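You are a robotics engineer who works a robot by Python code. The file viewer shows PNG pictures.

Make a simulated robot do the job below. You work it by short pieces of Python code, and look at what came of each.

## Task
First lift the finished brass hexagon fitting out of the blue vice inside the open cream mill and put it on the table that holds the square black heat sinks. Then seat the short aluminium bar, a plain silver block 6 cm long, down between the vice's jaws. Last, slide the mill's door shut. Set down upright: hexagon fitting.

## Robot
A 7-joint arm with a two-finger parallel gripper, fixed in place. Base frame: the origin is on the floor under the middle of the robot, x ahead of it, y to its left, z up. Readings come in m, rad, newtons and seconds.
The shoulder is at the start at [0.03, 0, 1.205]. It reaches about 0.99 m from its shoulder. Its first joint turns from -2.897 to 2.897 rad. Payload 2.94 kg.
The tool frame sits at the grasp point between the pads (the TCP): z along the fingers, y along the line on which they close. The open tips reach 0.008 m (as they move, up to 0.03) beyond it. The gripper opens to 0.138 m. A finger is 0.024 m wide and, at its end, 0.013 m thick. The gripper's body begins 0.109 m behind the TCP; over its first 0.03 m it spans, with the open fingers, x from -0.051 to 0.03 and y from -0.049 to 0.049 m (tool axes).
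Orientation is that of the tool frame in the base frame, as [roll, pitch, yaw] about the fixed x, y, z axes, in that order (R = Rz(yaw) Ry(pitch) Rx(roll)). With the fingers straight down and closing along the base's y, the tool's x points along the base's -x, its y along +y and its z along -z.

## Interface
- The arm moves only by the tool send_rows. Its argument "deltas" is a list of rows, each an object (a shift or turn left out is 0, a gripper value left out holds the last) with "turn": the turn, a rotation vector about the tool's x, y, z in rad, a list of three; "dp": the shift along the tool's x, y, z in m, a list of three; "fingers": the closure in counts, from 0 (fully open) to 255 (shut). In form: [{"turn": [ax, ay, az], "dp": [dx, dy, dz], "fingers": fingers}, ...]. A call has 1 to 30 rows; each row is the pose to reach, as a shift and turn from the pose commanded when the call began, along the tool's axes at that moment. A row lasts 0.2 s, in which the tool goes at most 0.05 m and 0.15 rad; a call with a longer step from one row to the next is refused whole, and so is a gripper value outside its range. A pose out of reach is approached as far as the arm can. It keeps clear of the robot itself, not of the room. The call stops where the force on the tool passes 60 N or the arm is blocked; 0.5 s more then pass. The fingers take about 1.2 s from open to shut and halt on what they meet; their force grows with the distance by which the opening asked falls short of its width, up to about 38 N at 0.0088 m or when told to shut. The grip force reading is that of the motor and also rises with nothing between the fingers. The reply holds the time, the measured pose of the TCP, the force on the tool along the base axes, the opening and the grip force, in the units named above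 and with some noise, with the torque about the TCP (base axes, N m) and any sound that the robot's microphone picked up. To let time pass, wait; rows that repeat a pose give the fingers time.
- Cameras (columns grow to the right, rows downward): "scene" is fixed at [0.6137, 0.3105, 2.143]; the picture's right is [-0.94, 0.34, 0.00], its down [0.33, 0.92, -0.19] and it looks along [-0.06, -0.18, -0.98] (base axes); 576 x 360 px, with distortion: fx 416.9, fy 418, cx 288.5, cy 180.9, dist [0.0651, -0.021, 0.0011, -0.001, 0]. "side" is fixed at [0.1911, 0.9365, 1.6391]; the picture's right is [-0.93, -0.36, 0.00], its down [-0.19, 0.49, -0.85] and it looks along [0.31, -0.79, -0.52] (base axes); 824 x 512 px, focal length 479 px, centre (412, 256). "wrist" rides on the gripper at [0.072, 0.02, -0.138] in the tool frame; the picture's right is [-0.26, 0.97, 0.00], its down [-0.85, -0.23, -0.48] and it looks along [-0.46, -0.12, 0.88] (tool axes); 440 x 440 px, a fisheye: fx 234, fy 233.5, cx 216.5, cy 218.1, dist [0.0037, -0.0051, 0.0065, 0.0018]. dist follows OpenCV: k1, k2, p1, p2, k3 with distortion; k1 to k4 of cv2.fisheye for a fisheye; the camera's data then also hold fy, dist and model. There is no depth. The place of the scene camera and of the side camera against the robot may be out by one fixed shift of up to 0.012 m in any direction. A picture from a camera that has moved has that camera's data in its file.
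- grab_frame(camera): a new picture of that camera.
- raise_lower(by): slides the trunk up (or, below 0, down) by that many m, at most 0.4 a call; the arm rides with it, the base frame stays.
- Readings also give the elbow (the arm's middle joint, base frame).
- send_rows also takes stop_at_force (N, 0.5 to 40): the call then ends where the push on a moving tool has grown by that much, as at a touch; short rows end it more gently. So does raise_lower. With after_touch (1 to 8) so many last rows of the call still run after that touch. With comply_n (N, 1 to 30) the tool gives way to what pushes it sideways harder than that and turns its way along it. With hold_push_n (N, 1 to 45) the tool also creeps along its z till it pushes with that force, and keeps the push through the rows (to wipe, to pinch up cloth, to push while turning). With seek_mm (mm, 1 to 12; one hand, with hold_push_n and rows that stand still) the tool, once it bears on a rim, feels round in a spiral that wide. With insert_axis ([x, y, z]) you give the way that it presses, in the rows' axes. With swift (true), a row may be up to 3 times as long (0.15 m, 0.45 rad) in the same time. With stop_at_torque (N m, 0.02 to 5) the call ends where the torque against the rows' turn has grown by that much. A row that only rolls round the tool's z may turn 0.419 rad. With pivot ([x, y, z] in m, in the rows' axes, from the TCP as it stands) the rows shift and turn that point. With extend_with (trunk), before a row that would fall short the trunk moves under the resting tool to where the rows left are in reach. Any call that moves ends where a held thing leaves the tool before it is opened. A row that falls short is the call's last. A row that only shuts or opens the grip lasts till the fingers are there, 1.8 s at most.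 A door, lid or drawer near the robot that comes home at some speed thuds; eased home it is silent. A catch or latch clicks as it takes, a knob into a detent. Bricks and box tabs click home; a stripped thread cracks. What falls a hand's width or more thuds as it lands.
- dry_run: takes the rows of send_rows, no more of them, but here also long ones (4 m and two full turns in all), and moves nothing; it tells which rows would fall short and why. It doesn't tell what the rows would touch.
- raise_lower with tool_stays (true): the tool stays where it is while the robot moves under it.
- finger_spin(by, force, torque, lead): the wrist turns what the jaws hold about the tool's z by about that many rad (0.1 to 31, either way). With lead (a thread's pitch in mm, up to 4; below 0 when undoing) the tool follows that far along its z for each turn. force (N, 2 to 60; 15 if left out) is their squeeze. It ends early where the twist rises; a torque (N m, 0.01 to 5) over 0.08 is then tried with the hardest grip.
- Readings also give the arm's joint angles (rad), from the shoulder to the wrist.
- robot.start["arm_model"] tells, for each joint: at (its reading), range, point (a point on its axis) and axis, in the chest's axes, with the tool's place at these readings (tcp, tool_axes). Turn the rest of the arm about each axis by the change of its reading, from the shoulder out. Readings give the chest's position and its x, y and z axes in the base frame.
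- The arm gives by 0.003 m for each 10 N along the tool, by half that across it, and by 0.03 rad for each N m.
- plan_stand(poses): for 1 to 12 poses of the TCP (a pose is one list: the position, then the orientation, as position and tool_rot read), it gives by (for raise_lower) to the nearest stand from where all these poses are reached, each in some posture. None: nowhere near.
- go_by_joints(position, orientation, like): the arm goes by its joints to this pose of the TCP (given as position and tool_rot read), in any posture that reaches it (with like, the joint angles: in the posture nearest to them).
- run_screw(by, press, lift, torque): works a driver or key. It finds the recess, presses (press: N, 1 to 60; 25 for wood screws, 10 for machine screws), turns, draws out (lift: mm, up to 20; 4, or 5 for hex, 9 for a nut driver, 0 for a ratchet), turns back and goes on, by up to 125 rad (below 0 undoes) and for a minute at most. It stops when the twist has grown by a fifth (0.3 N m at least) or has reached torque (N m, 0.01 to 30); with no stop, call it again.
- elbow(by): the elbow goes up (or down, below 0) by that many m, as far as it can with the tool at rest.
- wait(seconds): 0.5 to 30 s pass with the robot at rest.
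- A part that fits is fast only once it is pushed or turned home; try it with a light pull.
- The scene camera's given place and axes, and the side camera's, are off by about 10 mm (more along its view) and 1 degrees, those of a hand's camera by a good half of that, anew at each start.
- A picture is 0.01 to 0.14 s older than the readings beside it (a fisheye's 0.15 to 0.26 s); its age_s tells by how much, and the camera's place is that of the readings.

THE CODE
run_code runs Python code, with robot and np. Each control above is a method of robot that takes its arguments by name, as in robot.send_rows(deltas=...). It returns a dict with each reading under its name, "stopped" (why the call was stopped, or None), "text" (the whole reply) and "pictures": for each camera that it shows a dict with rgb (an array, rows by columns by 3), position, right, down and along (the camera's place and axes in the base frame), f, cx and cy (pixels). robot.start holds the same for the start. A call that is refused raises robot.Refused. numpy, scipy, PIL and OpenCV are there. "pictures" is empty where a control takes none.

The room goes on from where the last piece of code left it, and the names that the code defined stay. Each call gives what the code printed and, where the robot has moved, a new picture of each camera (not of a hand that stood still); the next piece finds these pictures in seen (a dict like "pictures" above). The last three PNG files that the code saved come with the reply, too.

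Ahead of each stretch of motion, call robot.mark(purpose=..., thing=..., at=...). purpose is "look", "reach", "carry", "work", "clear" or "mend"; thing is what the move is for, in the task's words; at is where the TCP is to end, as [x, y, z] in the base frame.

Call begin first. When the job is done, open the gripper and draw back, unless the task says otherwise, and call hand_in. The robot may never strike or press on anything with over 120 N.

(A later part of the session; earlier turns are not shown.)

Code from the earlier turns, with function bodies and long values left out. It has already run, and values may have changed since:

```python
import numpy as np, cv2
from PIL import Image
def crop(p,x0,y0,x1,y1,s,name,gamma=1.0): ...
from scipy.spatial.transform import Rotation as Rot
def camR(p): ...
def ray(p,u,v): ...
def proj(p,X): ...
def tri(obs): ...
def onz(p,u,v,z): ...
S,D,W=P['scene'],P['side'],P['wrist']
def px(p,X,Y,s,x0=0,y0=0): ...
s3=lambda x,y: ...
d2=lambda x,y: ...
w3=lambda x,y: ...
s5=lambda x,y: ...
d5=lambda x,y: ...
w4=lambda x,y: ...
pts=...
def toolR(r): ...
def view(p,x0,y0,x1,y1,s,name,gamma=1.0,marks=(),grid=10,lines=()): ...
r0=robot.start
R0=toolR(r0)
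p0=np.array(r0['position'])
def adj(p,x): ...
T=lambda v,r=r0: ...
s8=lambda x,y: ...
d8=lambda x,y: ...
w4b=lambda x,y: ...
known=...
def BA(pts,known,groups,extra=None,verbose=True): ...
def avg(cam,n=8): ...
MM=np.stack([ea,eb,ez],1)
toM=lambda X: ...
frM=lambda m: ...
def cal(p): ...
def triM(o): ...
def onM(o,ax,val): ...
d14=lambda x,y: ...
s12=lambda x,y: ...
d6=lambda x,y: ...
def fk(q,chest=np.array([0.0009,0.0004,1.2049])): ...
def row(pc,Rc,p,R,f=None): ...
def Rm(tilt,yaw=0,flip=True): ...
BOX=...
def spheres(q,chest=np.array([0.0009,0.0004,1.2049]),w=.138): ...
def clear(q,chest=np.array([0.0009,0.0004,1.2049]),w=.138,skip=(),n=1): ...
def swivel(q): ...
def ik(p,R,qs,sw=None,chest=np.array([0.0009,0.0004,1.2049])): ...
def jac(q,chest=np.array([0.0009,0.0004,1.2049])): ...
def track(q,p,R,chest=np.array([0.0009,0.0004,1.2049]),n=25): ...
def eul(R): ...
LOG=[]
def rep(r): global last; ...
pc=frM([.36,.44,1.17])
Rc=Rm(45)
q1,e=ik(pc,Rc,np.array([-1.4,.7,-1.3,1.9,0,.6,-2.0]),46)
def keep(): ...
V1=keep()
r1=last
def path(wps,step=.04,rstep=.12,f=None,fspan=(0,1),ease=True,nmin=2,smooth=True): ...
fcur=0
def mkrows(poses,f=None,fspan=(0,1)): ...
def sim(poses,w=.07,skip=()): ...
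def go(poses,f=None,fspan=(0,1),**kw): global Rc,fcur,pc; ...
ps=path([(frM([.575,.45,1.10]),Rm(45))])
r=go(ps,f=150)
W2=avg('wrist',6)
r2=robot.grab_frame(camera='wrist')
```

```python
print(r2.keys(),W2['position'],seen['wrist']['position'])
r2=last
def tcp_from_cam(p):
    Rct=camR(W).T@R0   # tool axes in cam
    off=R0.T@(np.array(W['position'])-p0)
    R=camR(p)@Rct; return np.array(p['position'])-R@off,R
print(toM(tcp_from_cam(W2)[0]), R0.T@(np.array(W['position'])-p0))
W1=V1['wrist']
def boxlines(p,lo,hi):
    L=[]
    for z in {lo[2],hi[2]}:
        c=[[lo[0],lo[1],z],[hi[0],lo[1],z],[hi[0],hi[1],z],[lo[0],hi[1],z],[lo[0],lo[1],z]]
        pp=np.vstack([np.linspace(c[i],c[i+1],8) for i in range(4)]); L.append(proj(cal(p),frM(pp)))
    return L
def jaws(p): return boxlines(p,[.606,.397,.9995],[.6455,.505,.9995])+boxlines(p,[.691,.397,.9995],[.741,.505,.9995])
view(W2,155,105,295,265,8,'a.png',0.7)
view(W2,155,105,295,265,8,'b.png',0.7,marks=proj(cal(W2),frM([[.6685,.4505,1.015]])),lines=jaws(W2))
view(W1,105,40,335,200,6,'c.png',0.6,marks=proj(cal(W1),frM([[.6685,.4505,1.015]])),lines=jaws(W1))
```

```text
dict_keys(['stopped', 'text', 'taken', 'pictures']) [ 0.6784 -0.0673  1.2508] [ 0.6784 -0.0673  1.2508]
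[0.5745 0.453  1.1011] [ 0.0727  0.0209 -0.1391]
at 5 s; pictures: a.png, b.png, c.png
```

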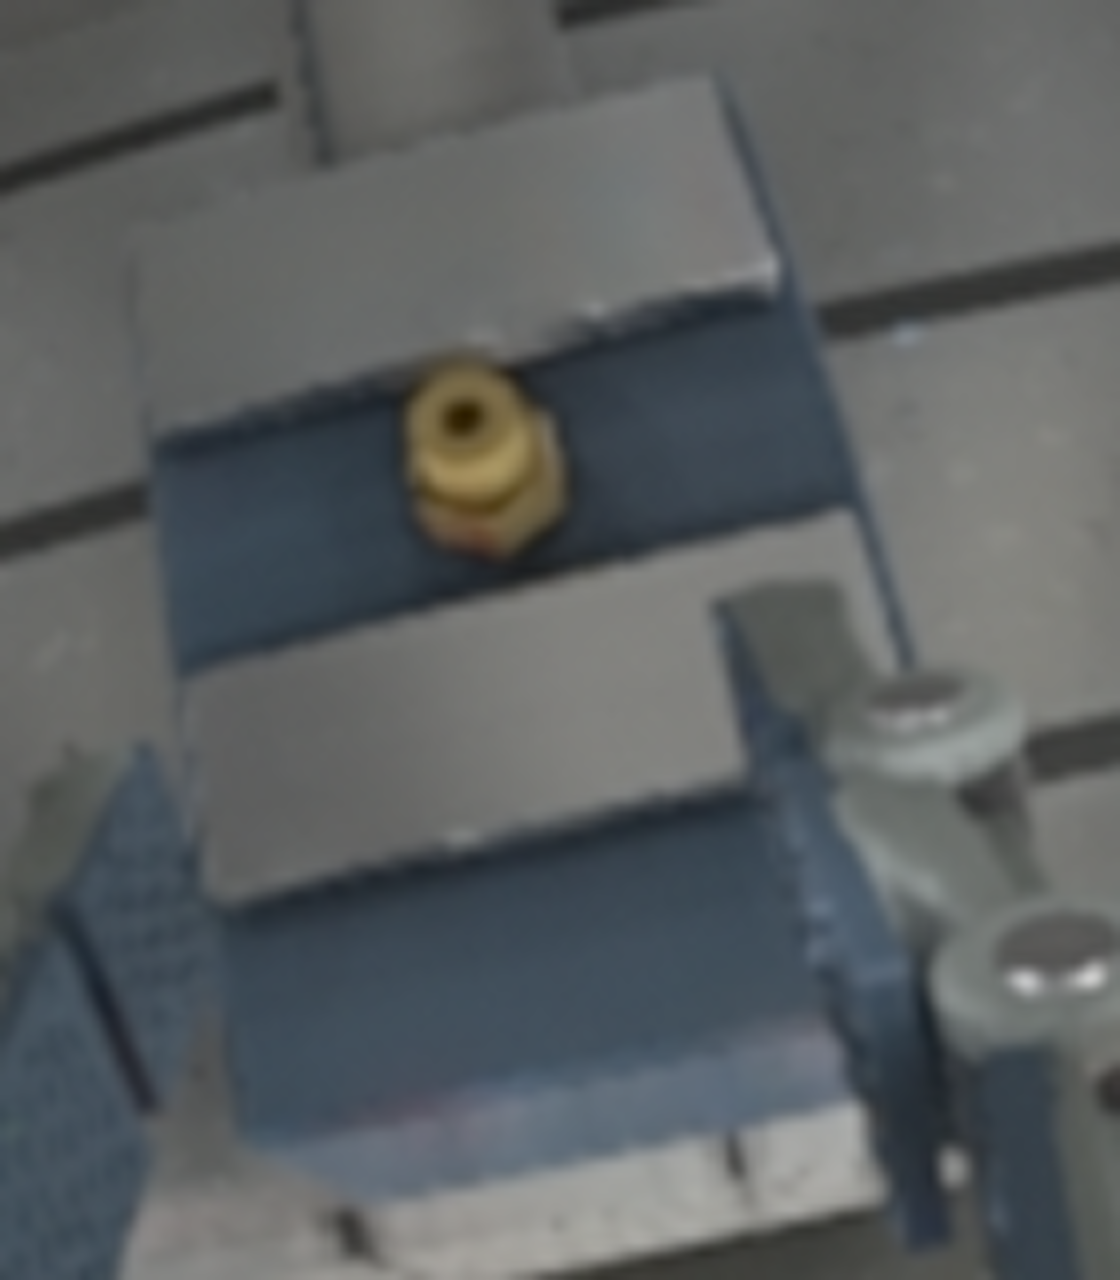

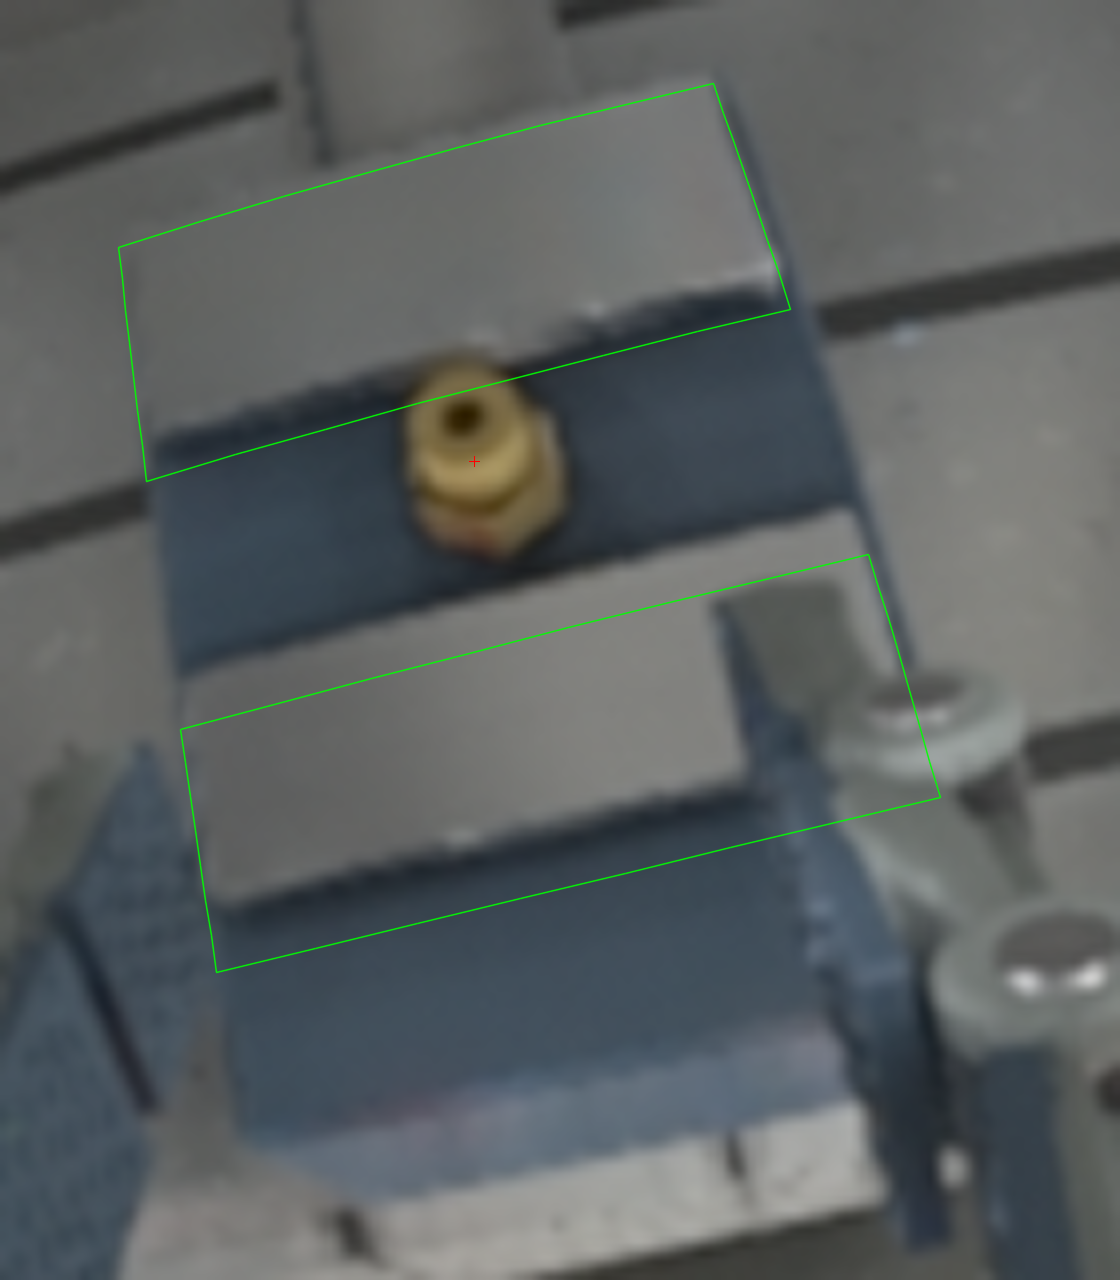

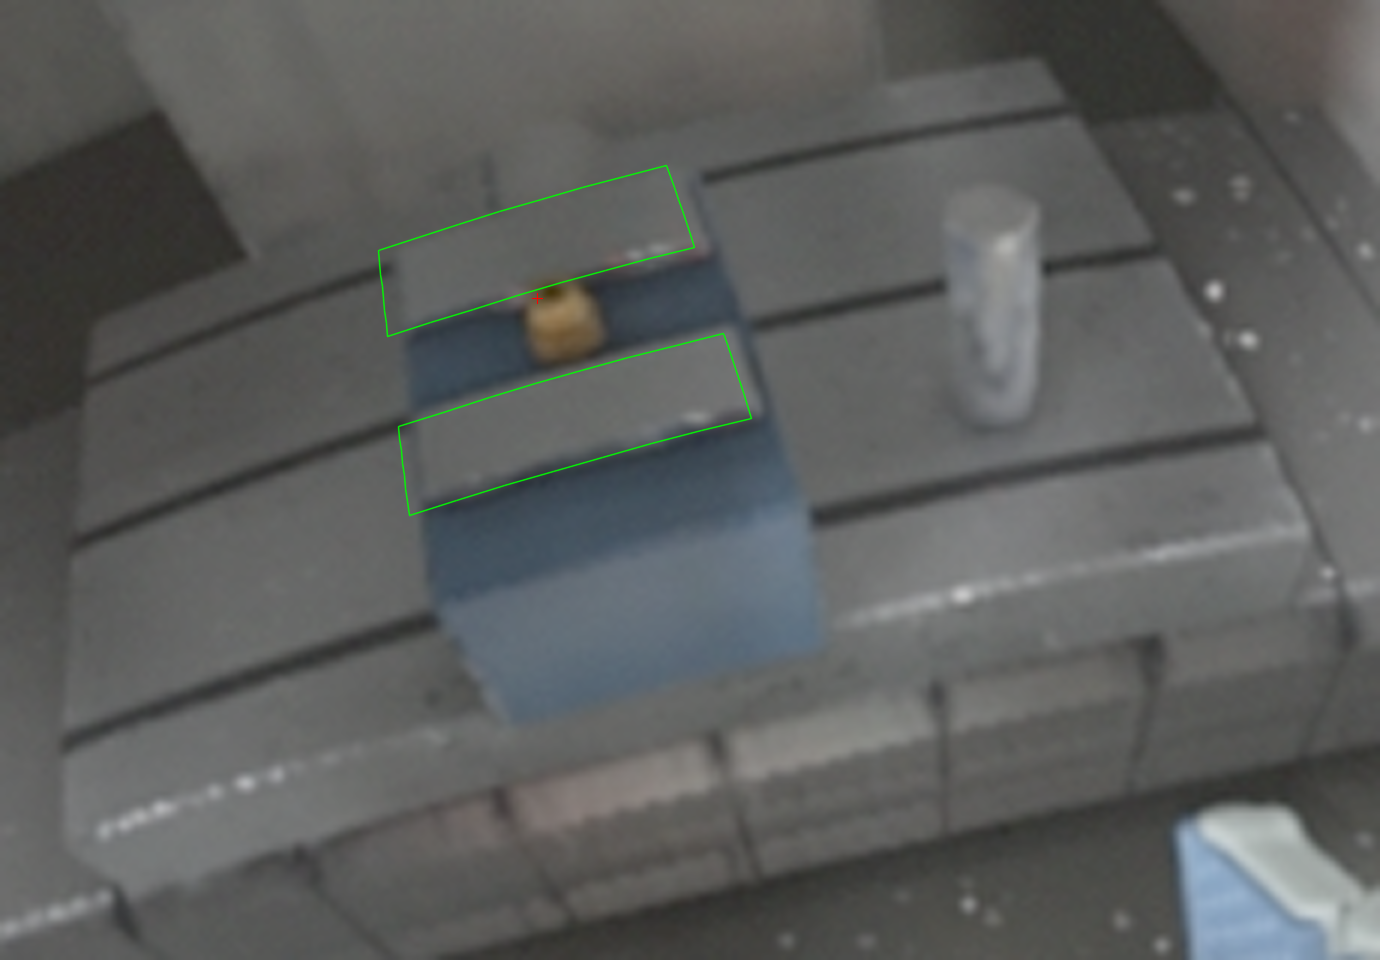

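```python
V2=keep()
def tcp_from_cam(p):
    Rct=camR(W).T@R0; R=camR(p)@Rct; return np.array(p['position'])-R@np.array([.072,.02,-.138]),R
for w_,rr in((W,r0),(W1,r1),(W2,r2)): print(toM(tcp_from_cam(w_)[0]),toM(rr['position']),Rot.from_matrix(tcp_from_cam(w_)[1].T@toolR(rr)).as_rotvec())
view(W2,0,0,440,440,3,'a.png',0.7)
view(W1,0,0,440,440,3,'b.png',0.7)
pt,Rt=tcp_from_cam(W1)
tp=np.array([[sx*.012,sy*.069,.008] for sx in(1,-1) for sy in(1,-1)])@Rt.T+pt
i1=view(V1['scene'],245,95,345,195,8,None,0.8,marks=proj(cal(S),tp)); i2=view(V1['side'],350,140,450,240,8,None,0.8,marks=proj(cal(D),tp))
Image.fromarray(np.hstack([i1,i2])).save('c.png'); print(proj(cal(S),tp),proj(cal(D),tp))
```

```text
[0.1705 0.31   1.4237] [0.1716 0.3098 1.4226] [ 0. -0.  0.]
[0.361  0.4405 1.1714] [0.3605 0.4395 1.1698] [ 0.0028  0.0007 -0.0006]
[0.5742 0.4521 1.1024] [0.5733 0.4516 1.1008] [-0.0005 -0.0032  0.0007]
[[281.3858 113.2518]
 [256.0892 163.7967]
 [287.7214 118.3044]
 [262.9332 168.1418]] [[422.977  200.1183]
 [365.074  210.8159]
 [426.0311 209.9322]
 [368.0259 221.1291]]
at 5 s; pictures: a.png, b.png, c.png
```

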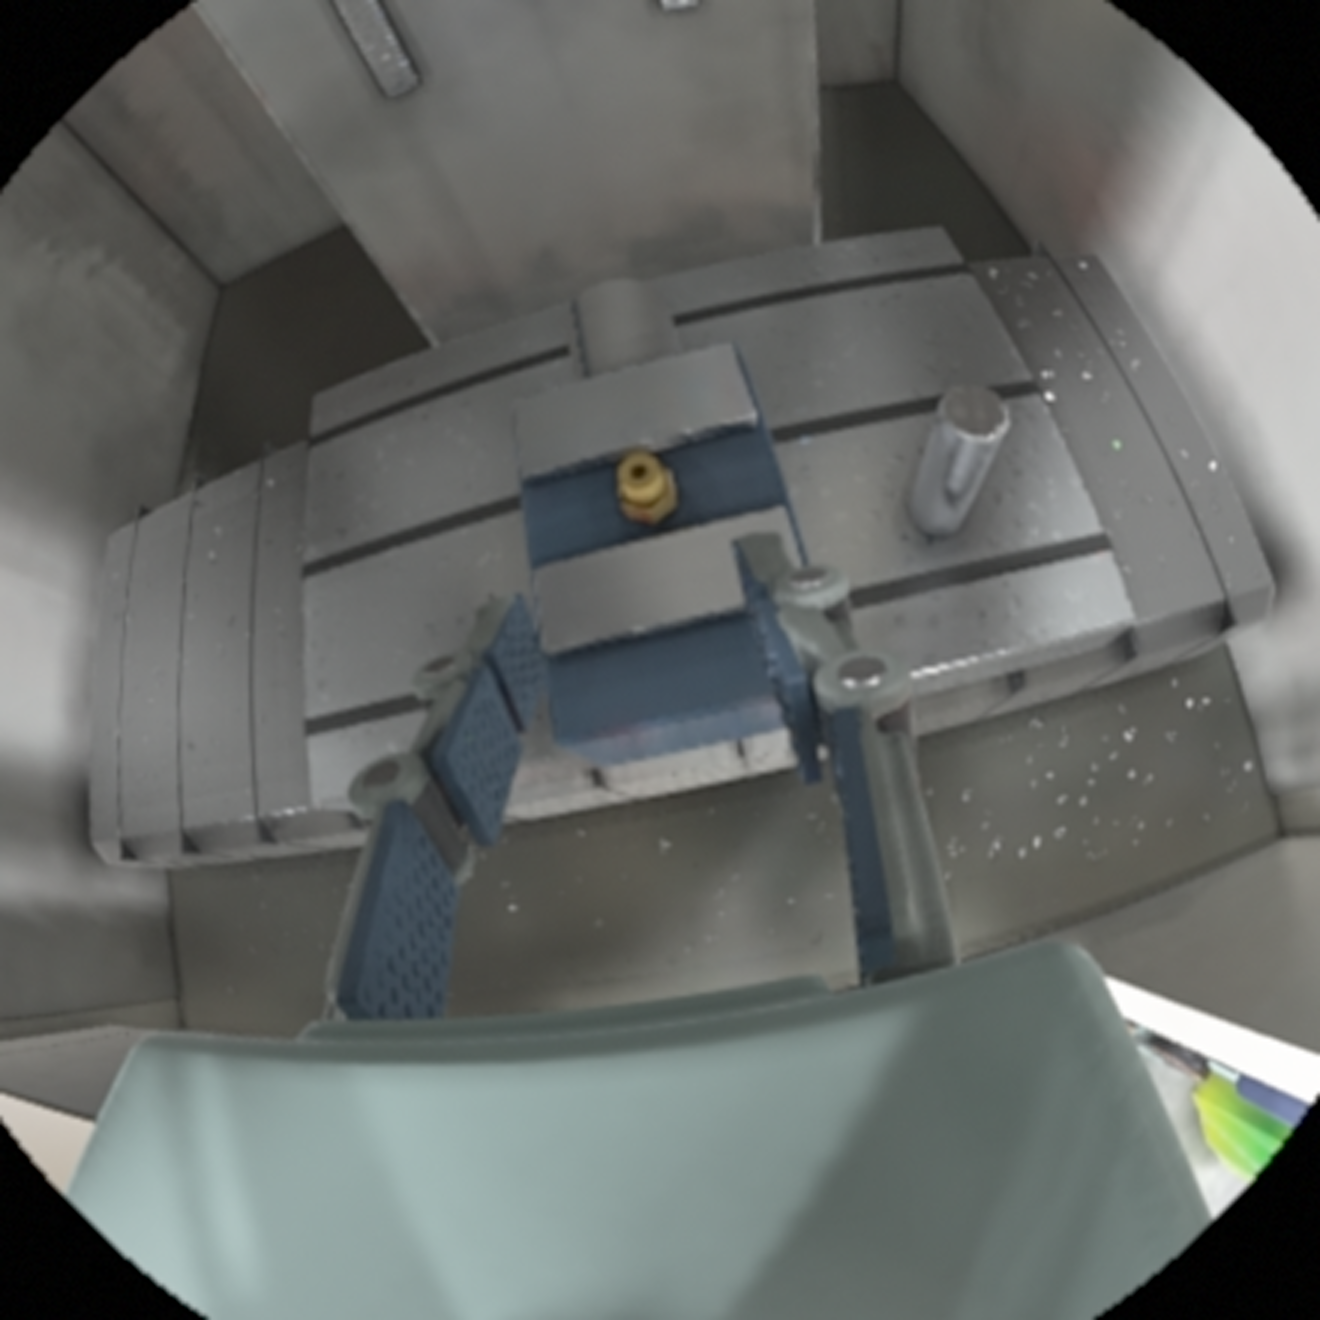

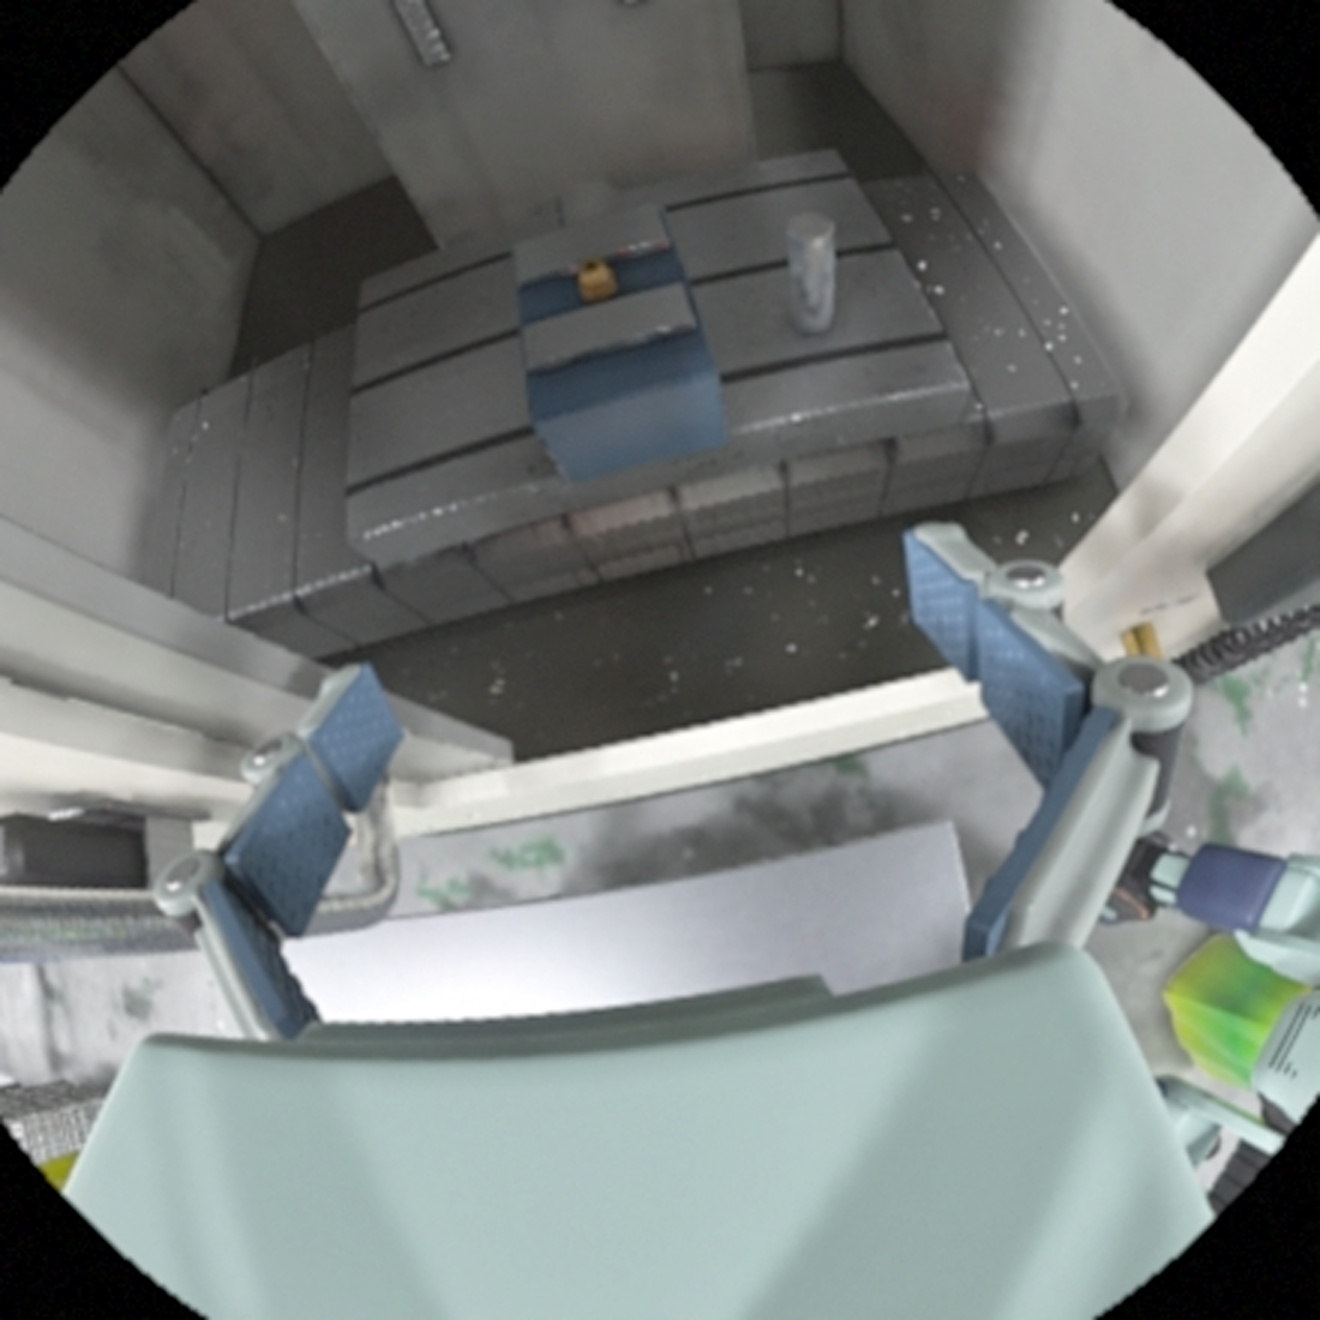

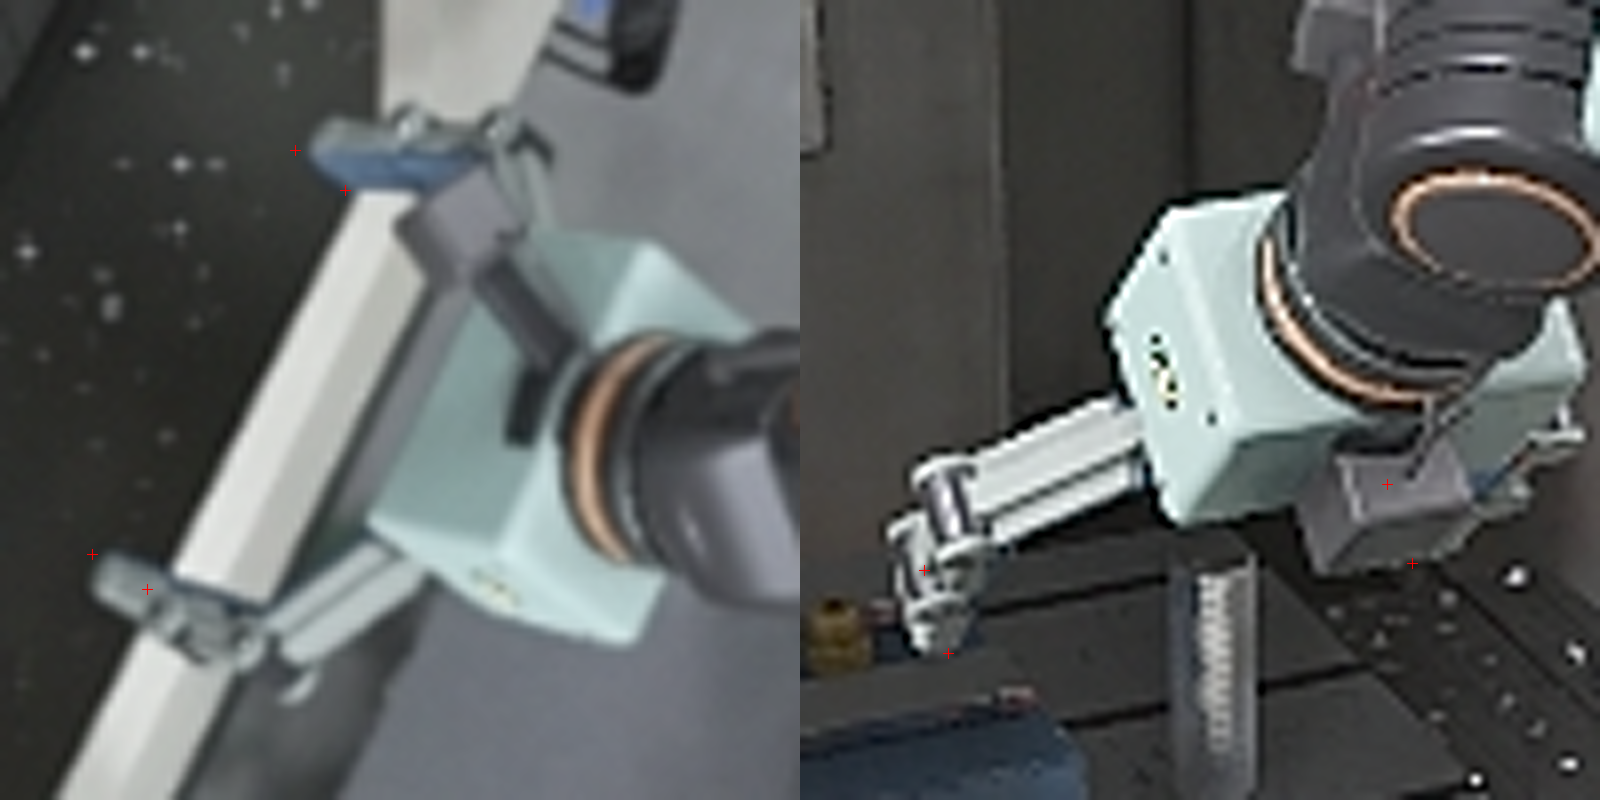

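```python
a8=lambda x,y:px(W2,x,y,8,155,105); a3=lambda x,y:px(W2,x,y,3); b6=lambda x,y:px(W1,x,y,6,105,40); b3=lambda x,y:px(W1,x,y,3)
pts['fit_top']=[s12(497,438),d14(479,292),a8(463,416),b6(552,291)]
pts['jawF_a']=[d14(765,357),s12(703,305),a8(851,509),b6(735,330)]
pts['jawF_b']=[d14(835,440),s12(855,378),b6(762,412)]
pts['jawF_c']=[d14(312,547),s12(642,770),a8(216,905),b6(426,505)]
pts['jawF_d']=[d14(263,457),s12(495,700),a8(184,680),b6(415,420)]
pts['jawR_b']=[d14(695,275),s12(538,215),a8(778,268),b6(706,246)]
pts['jawR_c']=[d14(200,365),s12(325,615),a8(152,432),b6(403,328)]
pts['jawR_a']=[s12(362,148),a8(712,72),b6(682,166)]
pts['mt_corner']+= [a3(1134,622),b6(1305,522)]
pts['mt_corner2']+= [a3(943,227),b6(1040,58)]
pts['mt_c3']=[a3(313,394),b6(92,320)]
pts['slot1R']=[a3(1106,542),b6(1263,434),s5(567,201),d5(672,338)]
pts['slot2R']=[a3(1038,386),b6(1160,252),s5(413,131),d5(603,266)]
pts['slot3R']=[a3(967,267),b6(1072,110),s5(259,62)]
pts['slot1L']=[a3(305,727),b6(62,746)]
pts['slot2L']=[a3(303,572),b6(72,548)]
pts['slot3L']=[a3(308,442),b6(86,383)]
pts['cyl_top']=[a3(973,411),b6(991,211),d5(508,203)]
pts['backR']=[a3(896,79),b3(840,61),d5(495,91)]
pts['backL']=[a3(220,287),b3(260,238)]
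pts['tab_c1']+=[b3(952,822)]
groups=[[k for k in pts if k.startswith('hs')],['tab_c1','tab_c2','tab_c3'],['bar_a','bar_b','bar_c','bar_d'],[k for k in pts if k.startswith('jaw')],[k for k in pts if k.startswith('mt_') or k.startswith('slot')],['backR','backL']]
T1=lambda v:T(v,r1)
known2=known+[(T1([.012,.069,.008]),[px(S,312,157,8,245,95)]),(T1([-.012,.069,.008]),[px(S,350,190,8,245,95)]),(T1([.012,-.080,.008]),[px(S,92,585,8,245,95)])]
C,X=BA(pts,known2,groups)
for k in X: print(k,toM(X[k]))
```

```text
[[-0.0012 -0.0008 -0.0166 -0.0271 -0.0087 -0.0192]
 [ 0.0032  0.0088 -0.003   0.0052 -0.0036 -0.0136]
 [ 0.0036 -0.001  -0.0034 -0.005  -0.0031 -0.0099]] 41.64464857368708
fit_top [ 0.8025 -0.1626  1.006 ] [[-0.2, -0.0], [-0.2, -0.1], [0.4, 0.1], [-0.4, 0.1]]
tab_c1 [0.4248 0.0014 0.8458] [[-0.7, 0.1], [-0.2, 0.4], [-0.2, -1.3], [0.1, -0.1]]
tab_c2 [0.1069 0.3108 0.8455] [[-0.2, 0.6], [0.3, -0.2]]
tab_c3 [0.8407 0.4249 0.8455] [[0.1, 0.4], [0.1, -0.3]]
sill_in [ 0.4703 -0.1005  0.8372] [[0.1, -0.1], [-0.9, -0.2], [-0.2, -0.9]]
bar_a [0.3209 0.0922 0.8738] [[0.1, 0.3], [-0.5, -0.2], [-0.4, -0.7]]
bar_b [0.2949 0.1202 0.8737] [[0.9, 0.6], [-0.2, -0.4], [-0.3, 0.1]]
bar_c [0.3392 0.1616 0.8738] [[0.2, 0.1], [-0.0, 0.2], [-0.3, 0.3]]
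bar_d [0.366  0.1338 0.8738] [[0.1, 0.1], [-0.2, 0.1], [-0.4, -0.1]]
hs00 [0.3735 0.215  0.8672] [[-0.1, -0.4], [0.1, 1.5], [-0.2, 0.6]]
hs01 [0.3097 0.2766 0.8672] [[-0.1, -0.2], [0.0, 0.8], [-0.3, 0.3]]
hs02 [0.247  0.3408 0.8671] [[0.3, -0.5], [-0.7, 0.2], [-0.1, -0.4]]
hs10 [0.4388 0.2777 0.8672] [[-0.3, -0.5], [0.3, 0.7], [0.2, 0.5]]
hs11 [0.3737 0.3399 0.8671] [[-0.0, -0.3], [0.1, 0.3], [0.0, 0.4]]
hs12 [0.3103 0.4034 0.8669] [[0.3, -0.3], [-0.2, -0.1], [0.3, -0.0]]
hs20 [0.4995 0.3415 0.867 ] [[-0.2, -0.2], [0.4, 0.3], [0.4, 0.7]]
hs21 [0.4347 0.403  0.867 ] [[-0.2, -0.2], [0.4, 0.2], [0.5, 0.6]]
hs22 [0.3745 0.4675 0.8669] [[0.1, 0.1], [0.1, -0.2], [0.3, -0.0]]
hs30 [0.5613 0.4037 0.867 ] [[0.1, -0.0], [-0.1, -0.1]]
hs31 [0.4975 0.4685 0.8669] [[0.0, -0.2], [0.2, -0.1], [1.1, 0.4]]
hs40 [0.6242 0.4708 0.867 ] [[0.0, 0.3], [0.1, -0.1]]
hs41 [0.5588 0.5356 0.8667] [[0.4, 0.3], [0.2, -0.4], [1.2, 0.5]]
jawF_b [ 0.7182 -0.1569  0.9893] [[-0.0, 0.5], [0.1, -0.2], [-0.1, -0.1]]
jawF_c [ 0.7961 -0.0791  0.9892] [[0.1, -0.1], [-0.2, 0.0], [0.2, 0.2], [-0.3, -0.3]]
jawF_d [ 0.8239 -0.1066  0.9893] [[-0.3, 0.2], [-0.0, 0.1], [0.3, 0.1], [-0.1, -0.2]]
jawR_b [ 0.7809 -0.219   0.9892] [[-0.2, -0.4], [-0.4, 0.5], [0.2, 0.4], [0.1, -0.8]]
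jawR_c [ 0.8582 -0.1402  0.9893] [[-0.4, -0.4], [-0.7, 0.1], [0.4, 0.4], [0.1, -0.0]]
mt_corner [ 0.5652 -0.2754  0.8986] [[-0.4, 1.6], [-0.4, 0.0], [0.5, -0.7], [0.3, 1.2]]
mt_corner2 [ 0.7885 -0.4981  0.8985] [[0.5, -0.1], [0.1, -0.7], [-0.1, -0.0], [-0.3, 0.1]]
panel_bl [ 0.3875 -0.1158  1.0513] [[-0.7, -0.4], [0.0, -0.3], [0.6, -1.0]]
jawF_a [ 0.7475 -0.1855  0.9892] [[0.0, 0.4], [0.2, -0.0], [0.0, 0.0], [-0.2, -0.5]]
jawR_a [ 0.8144 -0.2516  0.9893] [[0.0, -0.6], [-0.0, 0.0], [-0.2, 0.3]]
mt_c3 [ 1.1396 -0.1466  0.8986] [[0.4, -0.2], [-0.4, 0.3]]
slot1R [ 0.5995 -0.31    0.8986] [[0.2, -0.2], [-0.6, -0.2], [0.0, 0.5], [0.8, 0.6]]
slot2R [ 0.6773 -0.3881  0.8986] [[-0.4, 0.2], [-0.1, -0.4], [0.2, -0.2], [0.4, 0.1]]
slot3R [ 0.7566 -0.4645  0.8985] [[0.0, 0.3], [-0.6, -0.3], [0.3, -0.5]]
slot1L [0.9487 0.0427 0.8986] [[0.2, 0.1], [-0.2, -0.1]]
slot2L [ 1.0257 -0.0342  0.8986] [[0.2, 0.1], [-0.3, -0.2]]
slot3L [ 1.1052 -0.1121  0.8986] [[0.5, -0.1], [-0.6, 0.1]]
cyl_top [ 0.6977 -0.2707  0.9945] [[0.1, -0.2], [-0.1, 0.5], [-0.1, -0.2]]
backR [ 1.0375 -1.0474  0.7029] [[-0.0, 0.5], [-0.3, -0.7], [0.2, -0.0]]
backL [ 1.8077 -0.2725  0.7029] [[0.4, -0.0], [-0.4, 0.1]]
known [('scene', [0.7, 1.0]), ('side', [0.6, -0.5]), ('wrist', [-0.0, -1.1])]
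known [('side', [0.6, 0.2]), ('wrist', [-0.4, -1.5])]
known [('wrist', [-0.7, 0.1])]
known [('wrist', [-0.1, 1.4]), ('scene', [-0.3, -0.7])]
known [('scene', [-0.7, 0.4]), ('side', [-0.3, -0.9])]
known [('side', [-1.3, -0.4])]
known [('scene', [0.1, -0.4])]
known [('scene', [1.5, 0.5])]
known [('scene', [0.3, -0.3])]
fit_top [0.6824 0.4525 1.006 ]
tab_c1 [0.2994 0.3014 0.8458]
tab_c2 [-0.1441  0.2954  0.8455]
tab_c3 [0.294  0.8949 0.8455]
sill_in [0.4037 0.2615 0.8372]
bar_a [0.1617 0.2921 0.8738]
bar_b [0.1236 0.2935 0.8737]
bar_c [0.1256 0.3541 0.8738]
bar_d [0.1642 0.3534 0.8738]
hs00 [0.112  0.4161 0.8672]
hs01 [0.0234 0.4145 0.8672]
hs02 [-0.0664  0.4156  0.8671]
hs10 [0.1139 0.5067 0.8672]
hs11 [0.0239 0.5046 0.8671]
hs12 [-0.0658  0.5047  0.8669]
hs20 [0.1117 0.5947 0.867 ]
hs21 [0.0224 0.5923 0.867 ]
hs22 [-0.0657  0.5953  0.8669]
hs30 [0.1114 0.6823 0.867 ]
hs31 [0.0205 0.6831 0.8669]
hs40 [0.1084 0.7743 0.867 ]
hs41 [0.0164 0.7739 0.8667]
jawF_b [0.6188 0.3969 0.9893]
jawF_c [0.6188 0.507  0.9892]
jawF_d [0.658  0.5072 0.9893]
jawR_b [0.707  0.3973 0.9892]
jawR_c [0.706  0.5077 0.9893]
mt_corner [0.5944 0.2049 0.8986]
mt_corner2 [0.9098 0.2053 0.8985]
panel_bl [0.3559 0.1921 1.0513]
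jawF_a [0.6597 0.3974 0.9892]
jawR_a [0.7538 0.3979 0.9893]
mt_c3 [0.9095 0.7021 0.8986]
slot1R [0.6431 0.2047 0.8986]
slot2R [0.7534 0.2045 0.8986]
slot3R [0.8634 0.2065 0.8985]
slot1L [0.6407 0.701  0.8986]
slot2L [0.7494 0.7011 0.8986]
slot3L [0.8608 0.7023 0.8986]
cyl_top [0.6847 0.3019 0.9945]
backR [ 1.4743 -0.007   0.7029]
backL [1.471  1.0855 0.7029]
at 5 s; pictures: none, as the robot has not moved
```

```python
def in_tool(o,ax,val):
    p,u,v=o; pt,Rt=tcp_from_cam(p); oo,d=ray(cal(p),u,v); oo=Rt.T@(oo-pt); d=Rt.T@d; return oo+d*(val-oo[ax])/d[ax]
print('open',in_tool(w4b(250,288),0,.012),in_tool(w4b(972,108),0,.012),in_tool(w4b(298,385),0,-.012),in_tool(w4b(982,222),0,-.012))
print('57',in_tool(a8(143,743),0,.012),in_tool(a8(716,603),0,.012))
print('bed front corner',triM([a8(248,1145),b6(440,600),d14(365,665),s12(783,858)]))
def hexlines(p,c,z0,af,hh,bd,ht,ang):
    L=[];th=np.radians(ang+np.arange(7)*60); r=af/2/np.cos(np.pi/6)
    for z in(z0,z0+hh): L.append(proj(cal(p),frM(np.stack([c[0]+r*np.cos(th),c[1]+r*np.sin(th),z+0*th],1))))
    th=np.linspace(0,2*np.pi,30)
    for z in(z0+hh,z0+ht): L.append(proj(cal(p),frM(np.stack([c[0]+bd/2*np.cos(th),c[1]+bd/2*np.sin(th),z+0*th],1))))
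    return L
i1=view(W2,195,140,235,182,20,None,0.7); i2=view(W2,195,140,235,182,20,None,0.7,lines=hexlines(W2,[.6824,.4525],.981,.024,.012,.019,.025,0))
Image.fromarray(np.hstack([i1,i2])).save('a.png')
```

```text
open [ 0.012  -0.0672  0.0043] [0.012  0.0681 0.0073] [-0.012  -0.0685  0.0061] [-0.012   0.0685  0.01  ]
57 [ 0.012  -0.0295  0.0265] [0.012  0.028  0.0261]
bed front corner (array([0.5818, 0.5086, 0.9821]), [0.0011, 0.0021, 0.0008, 0.002])
at 5 s; pictures: a.png
```

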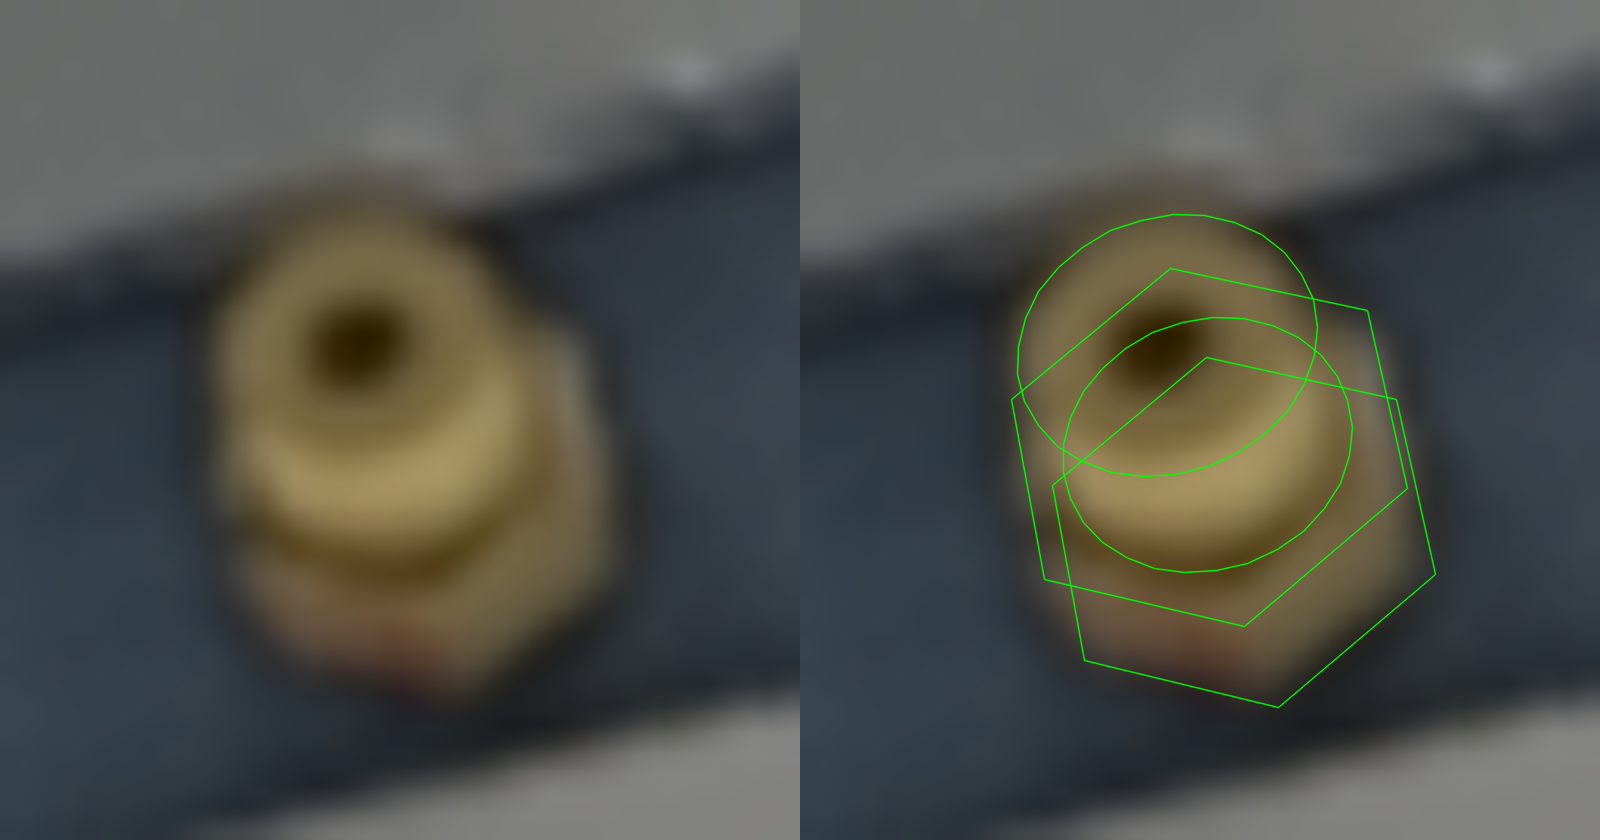

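```python
BOX['vice']=([.58,.39,.9],[.8,.51,.99]); BOX['cyl']=([.665,.282,.9],[.705,.322,1.0]); BOX['wallR']=([.378,-.1,0],[.42,.265,2.0])
ps=path([(frM([.648,.4525,1.041]),Rm(45))],step=.035); sim(ps,skip=[('fing','vice')])
r=go(ps,f=165)
W3=avg('wrist',5)
view(W3,155,125,295,265,8,'a.png',0.7,lines=hexlines(W3,[.6824,.4525],.981,.024,.012,.019,.025,0)+boxlines(W3,[.6188,.397,.9893],[.659,.507,.9893])+boxlines(W3,[.7065,.397,.9893],[.754,.507,.9893]))
```

```text
sim end q [-0.44  1.07 -0.83  1.27  0.21  0.45 -2.36] sw 40 worst (('wrist', 'door'), 0.077) n 5
stop None | M [0.6486 0.4536 1.0399] tilt 44.7 y [-0.0044 -1.      0.0068] | F(M) [-0.3 -0.1 -0.2] w 0.0481 gf 0.0
 q [-0.433  1.068 -0.815  1.255  0.183  0.457 -2.342] sw 40 chest [ 0.0005 -0.0004  1.2053] elbowM [0.154  0.3176 1.3583] [(('fing', 'vice'), 0.048), (('wrist', 'door'), 0.077), (('elbow', 'buttons'), 0.097)]
  ["joints allow a turn about the tool's z of: [5.934, -1.396]"]
at 7 s; pictures: scene, wrist, side, a.png
```

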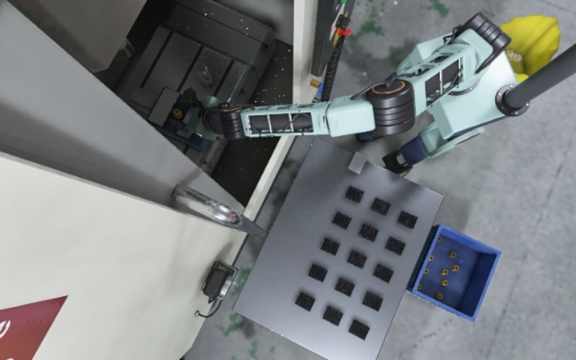

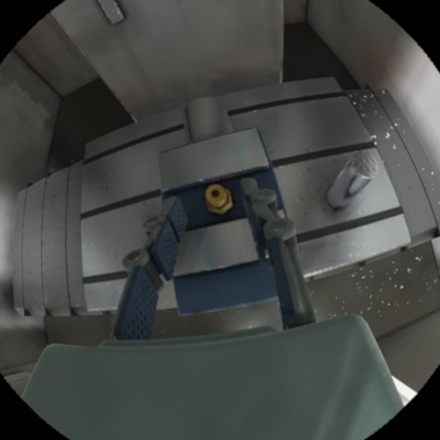

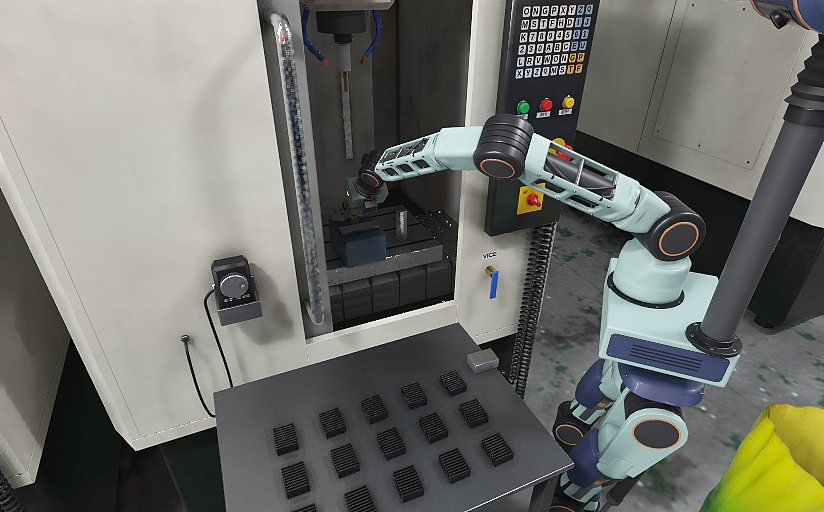

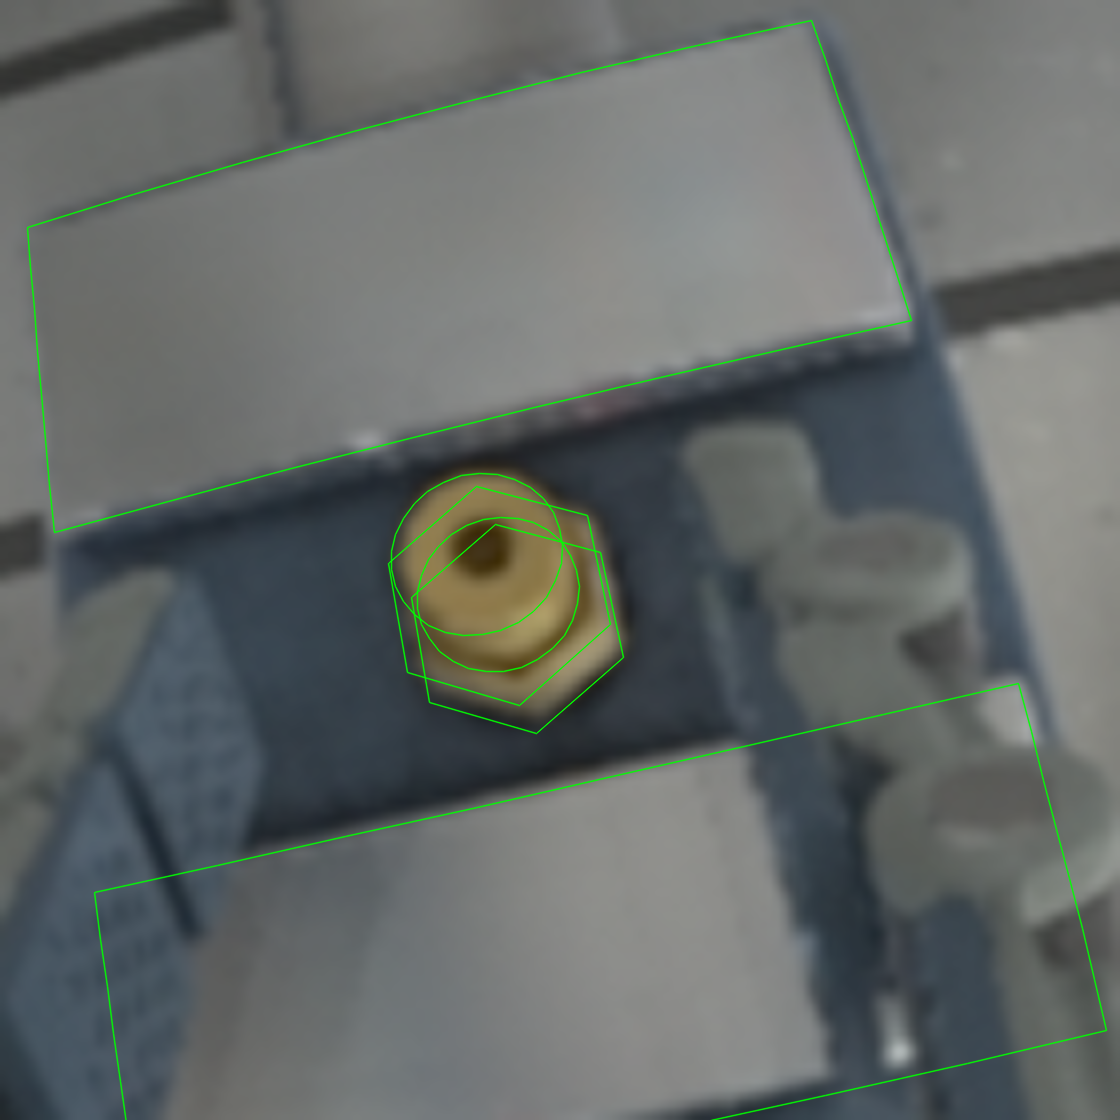

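```python
ps=path([(frM([.6728,.4515,1.014]),Rm(45))],step=.012)
r=go(ps,stop_at_force=8)
if r['stopped'] is None:
    r=go([(pc,Rc)],f=255)
W4=avg('wrist',4)
view(W4,155,140,295,280,8,'a.png',0.7,lines=hexlines(W4,[.6824,.4525],.981,.024,.012,.019,.025,0))
```

```text
stop None | M [0.6715 0.4522 1.0142] tilt 44.9 y [-0.0038 -1.      0.0033] | F(M) [-0.8  0.4  2. ] w 0.0481 gf 0.0
 q [-0.363  1.138 -0.784  1.166  0.187  0.45  -2.337] sw 40 chest [ 0.0003 -0.0004  1.2053] elbowM [0.1809 0.32   1.3348] [(('fing', 'vice'), 0.023), (('hand', 'vice'), 0.068), (('fing', 'cyl'), 0.082)]
  ["joints allow a turn about the tool's z of: [5.934, -1.396]"]
stop None | M [0.6723 0.4506 1.0147] tilt 45.0 y [-0.0024 -1.      0.0018] | F(M) [-0.6  0.1  0.3] w 0.0226 gf 38.0
 q [-0.363  1.134 -0.782  1.173  0.185  0.442 -2.339] sw 40 chest [ 0.0005 -0.0004  1.2053] elbowM [0.1816 0.3168 1.3357] [(('fing', 'vice'), 0.023), (('hand', 'vice'), 0.069), (('elbow', 'buttons'), 0.083)]
  ['mean force: [-0.27, 0.33, 0.51]', "joints allow a turn about the tool's z of: [5.934, -1.396]"]
at 10 s; pictures: scene, wrist, side, a.png
```

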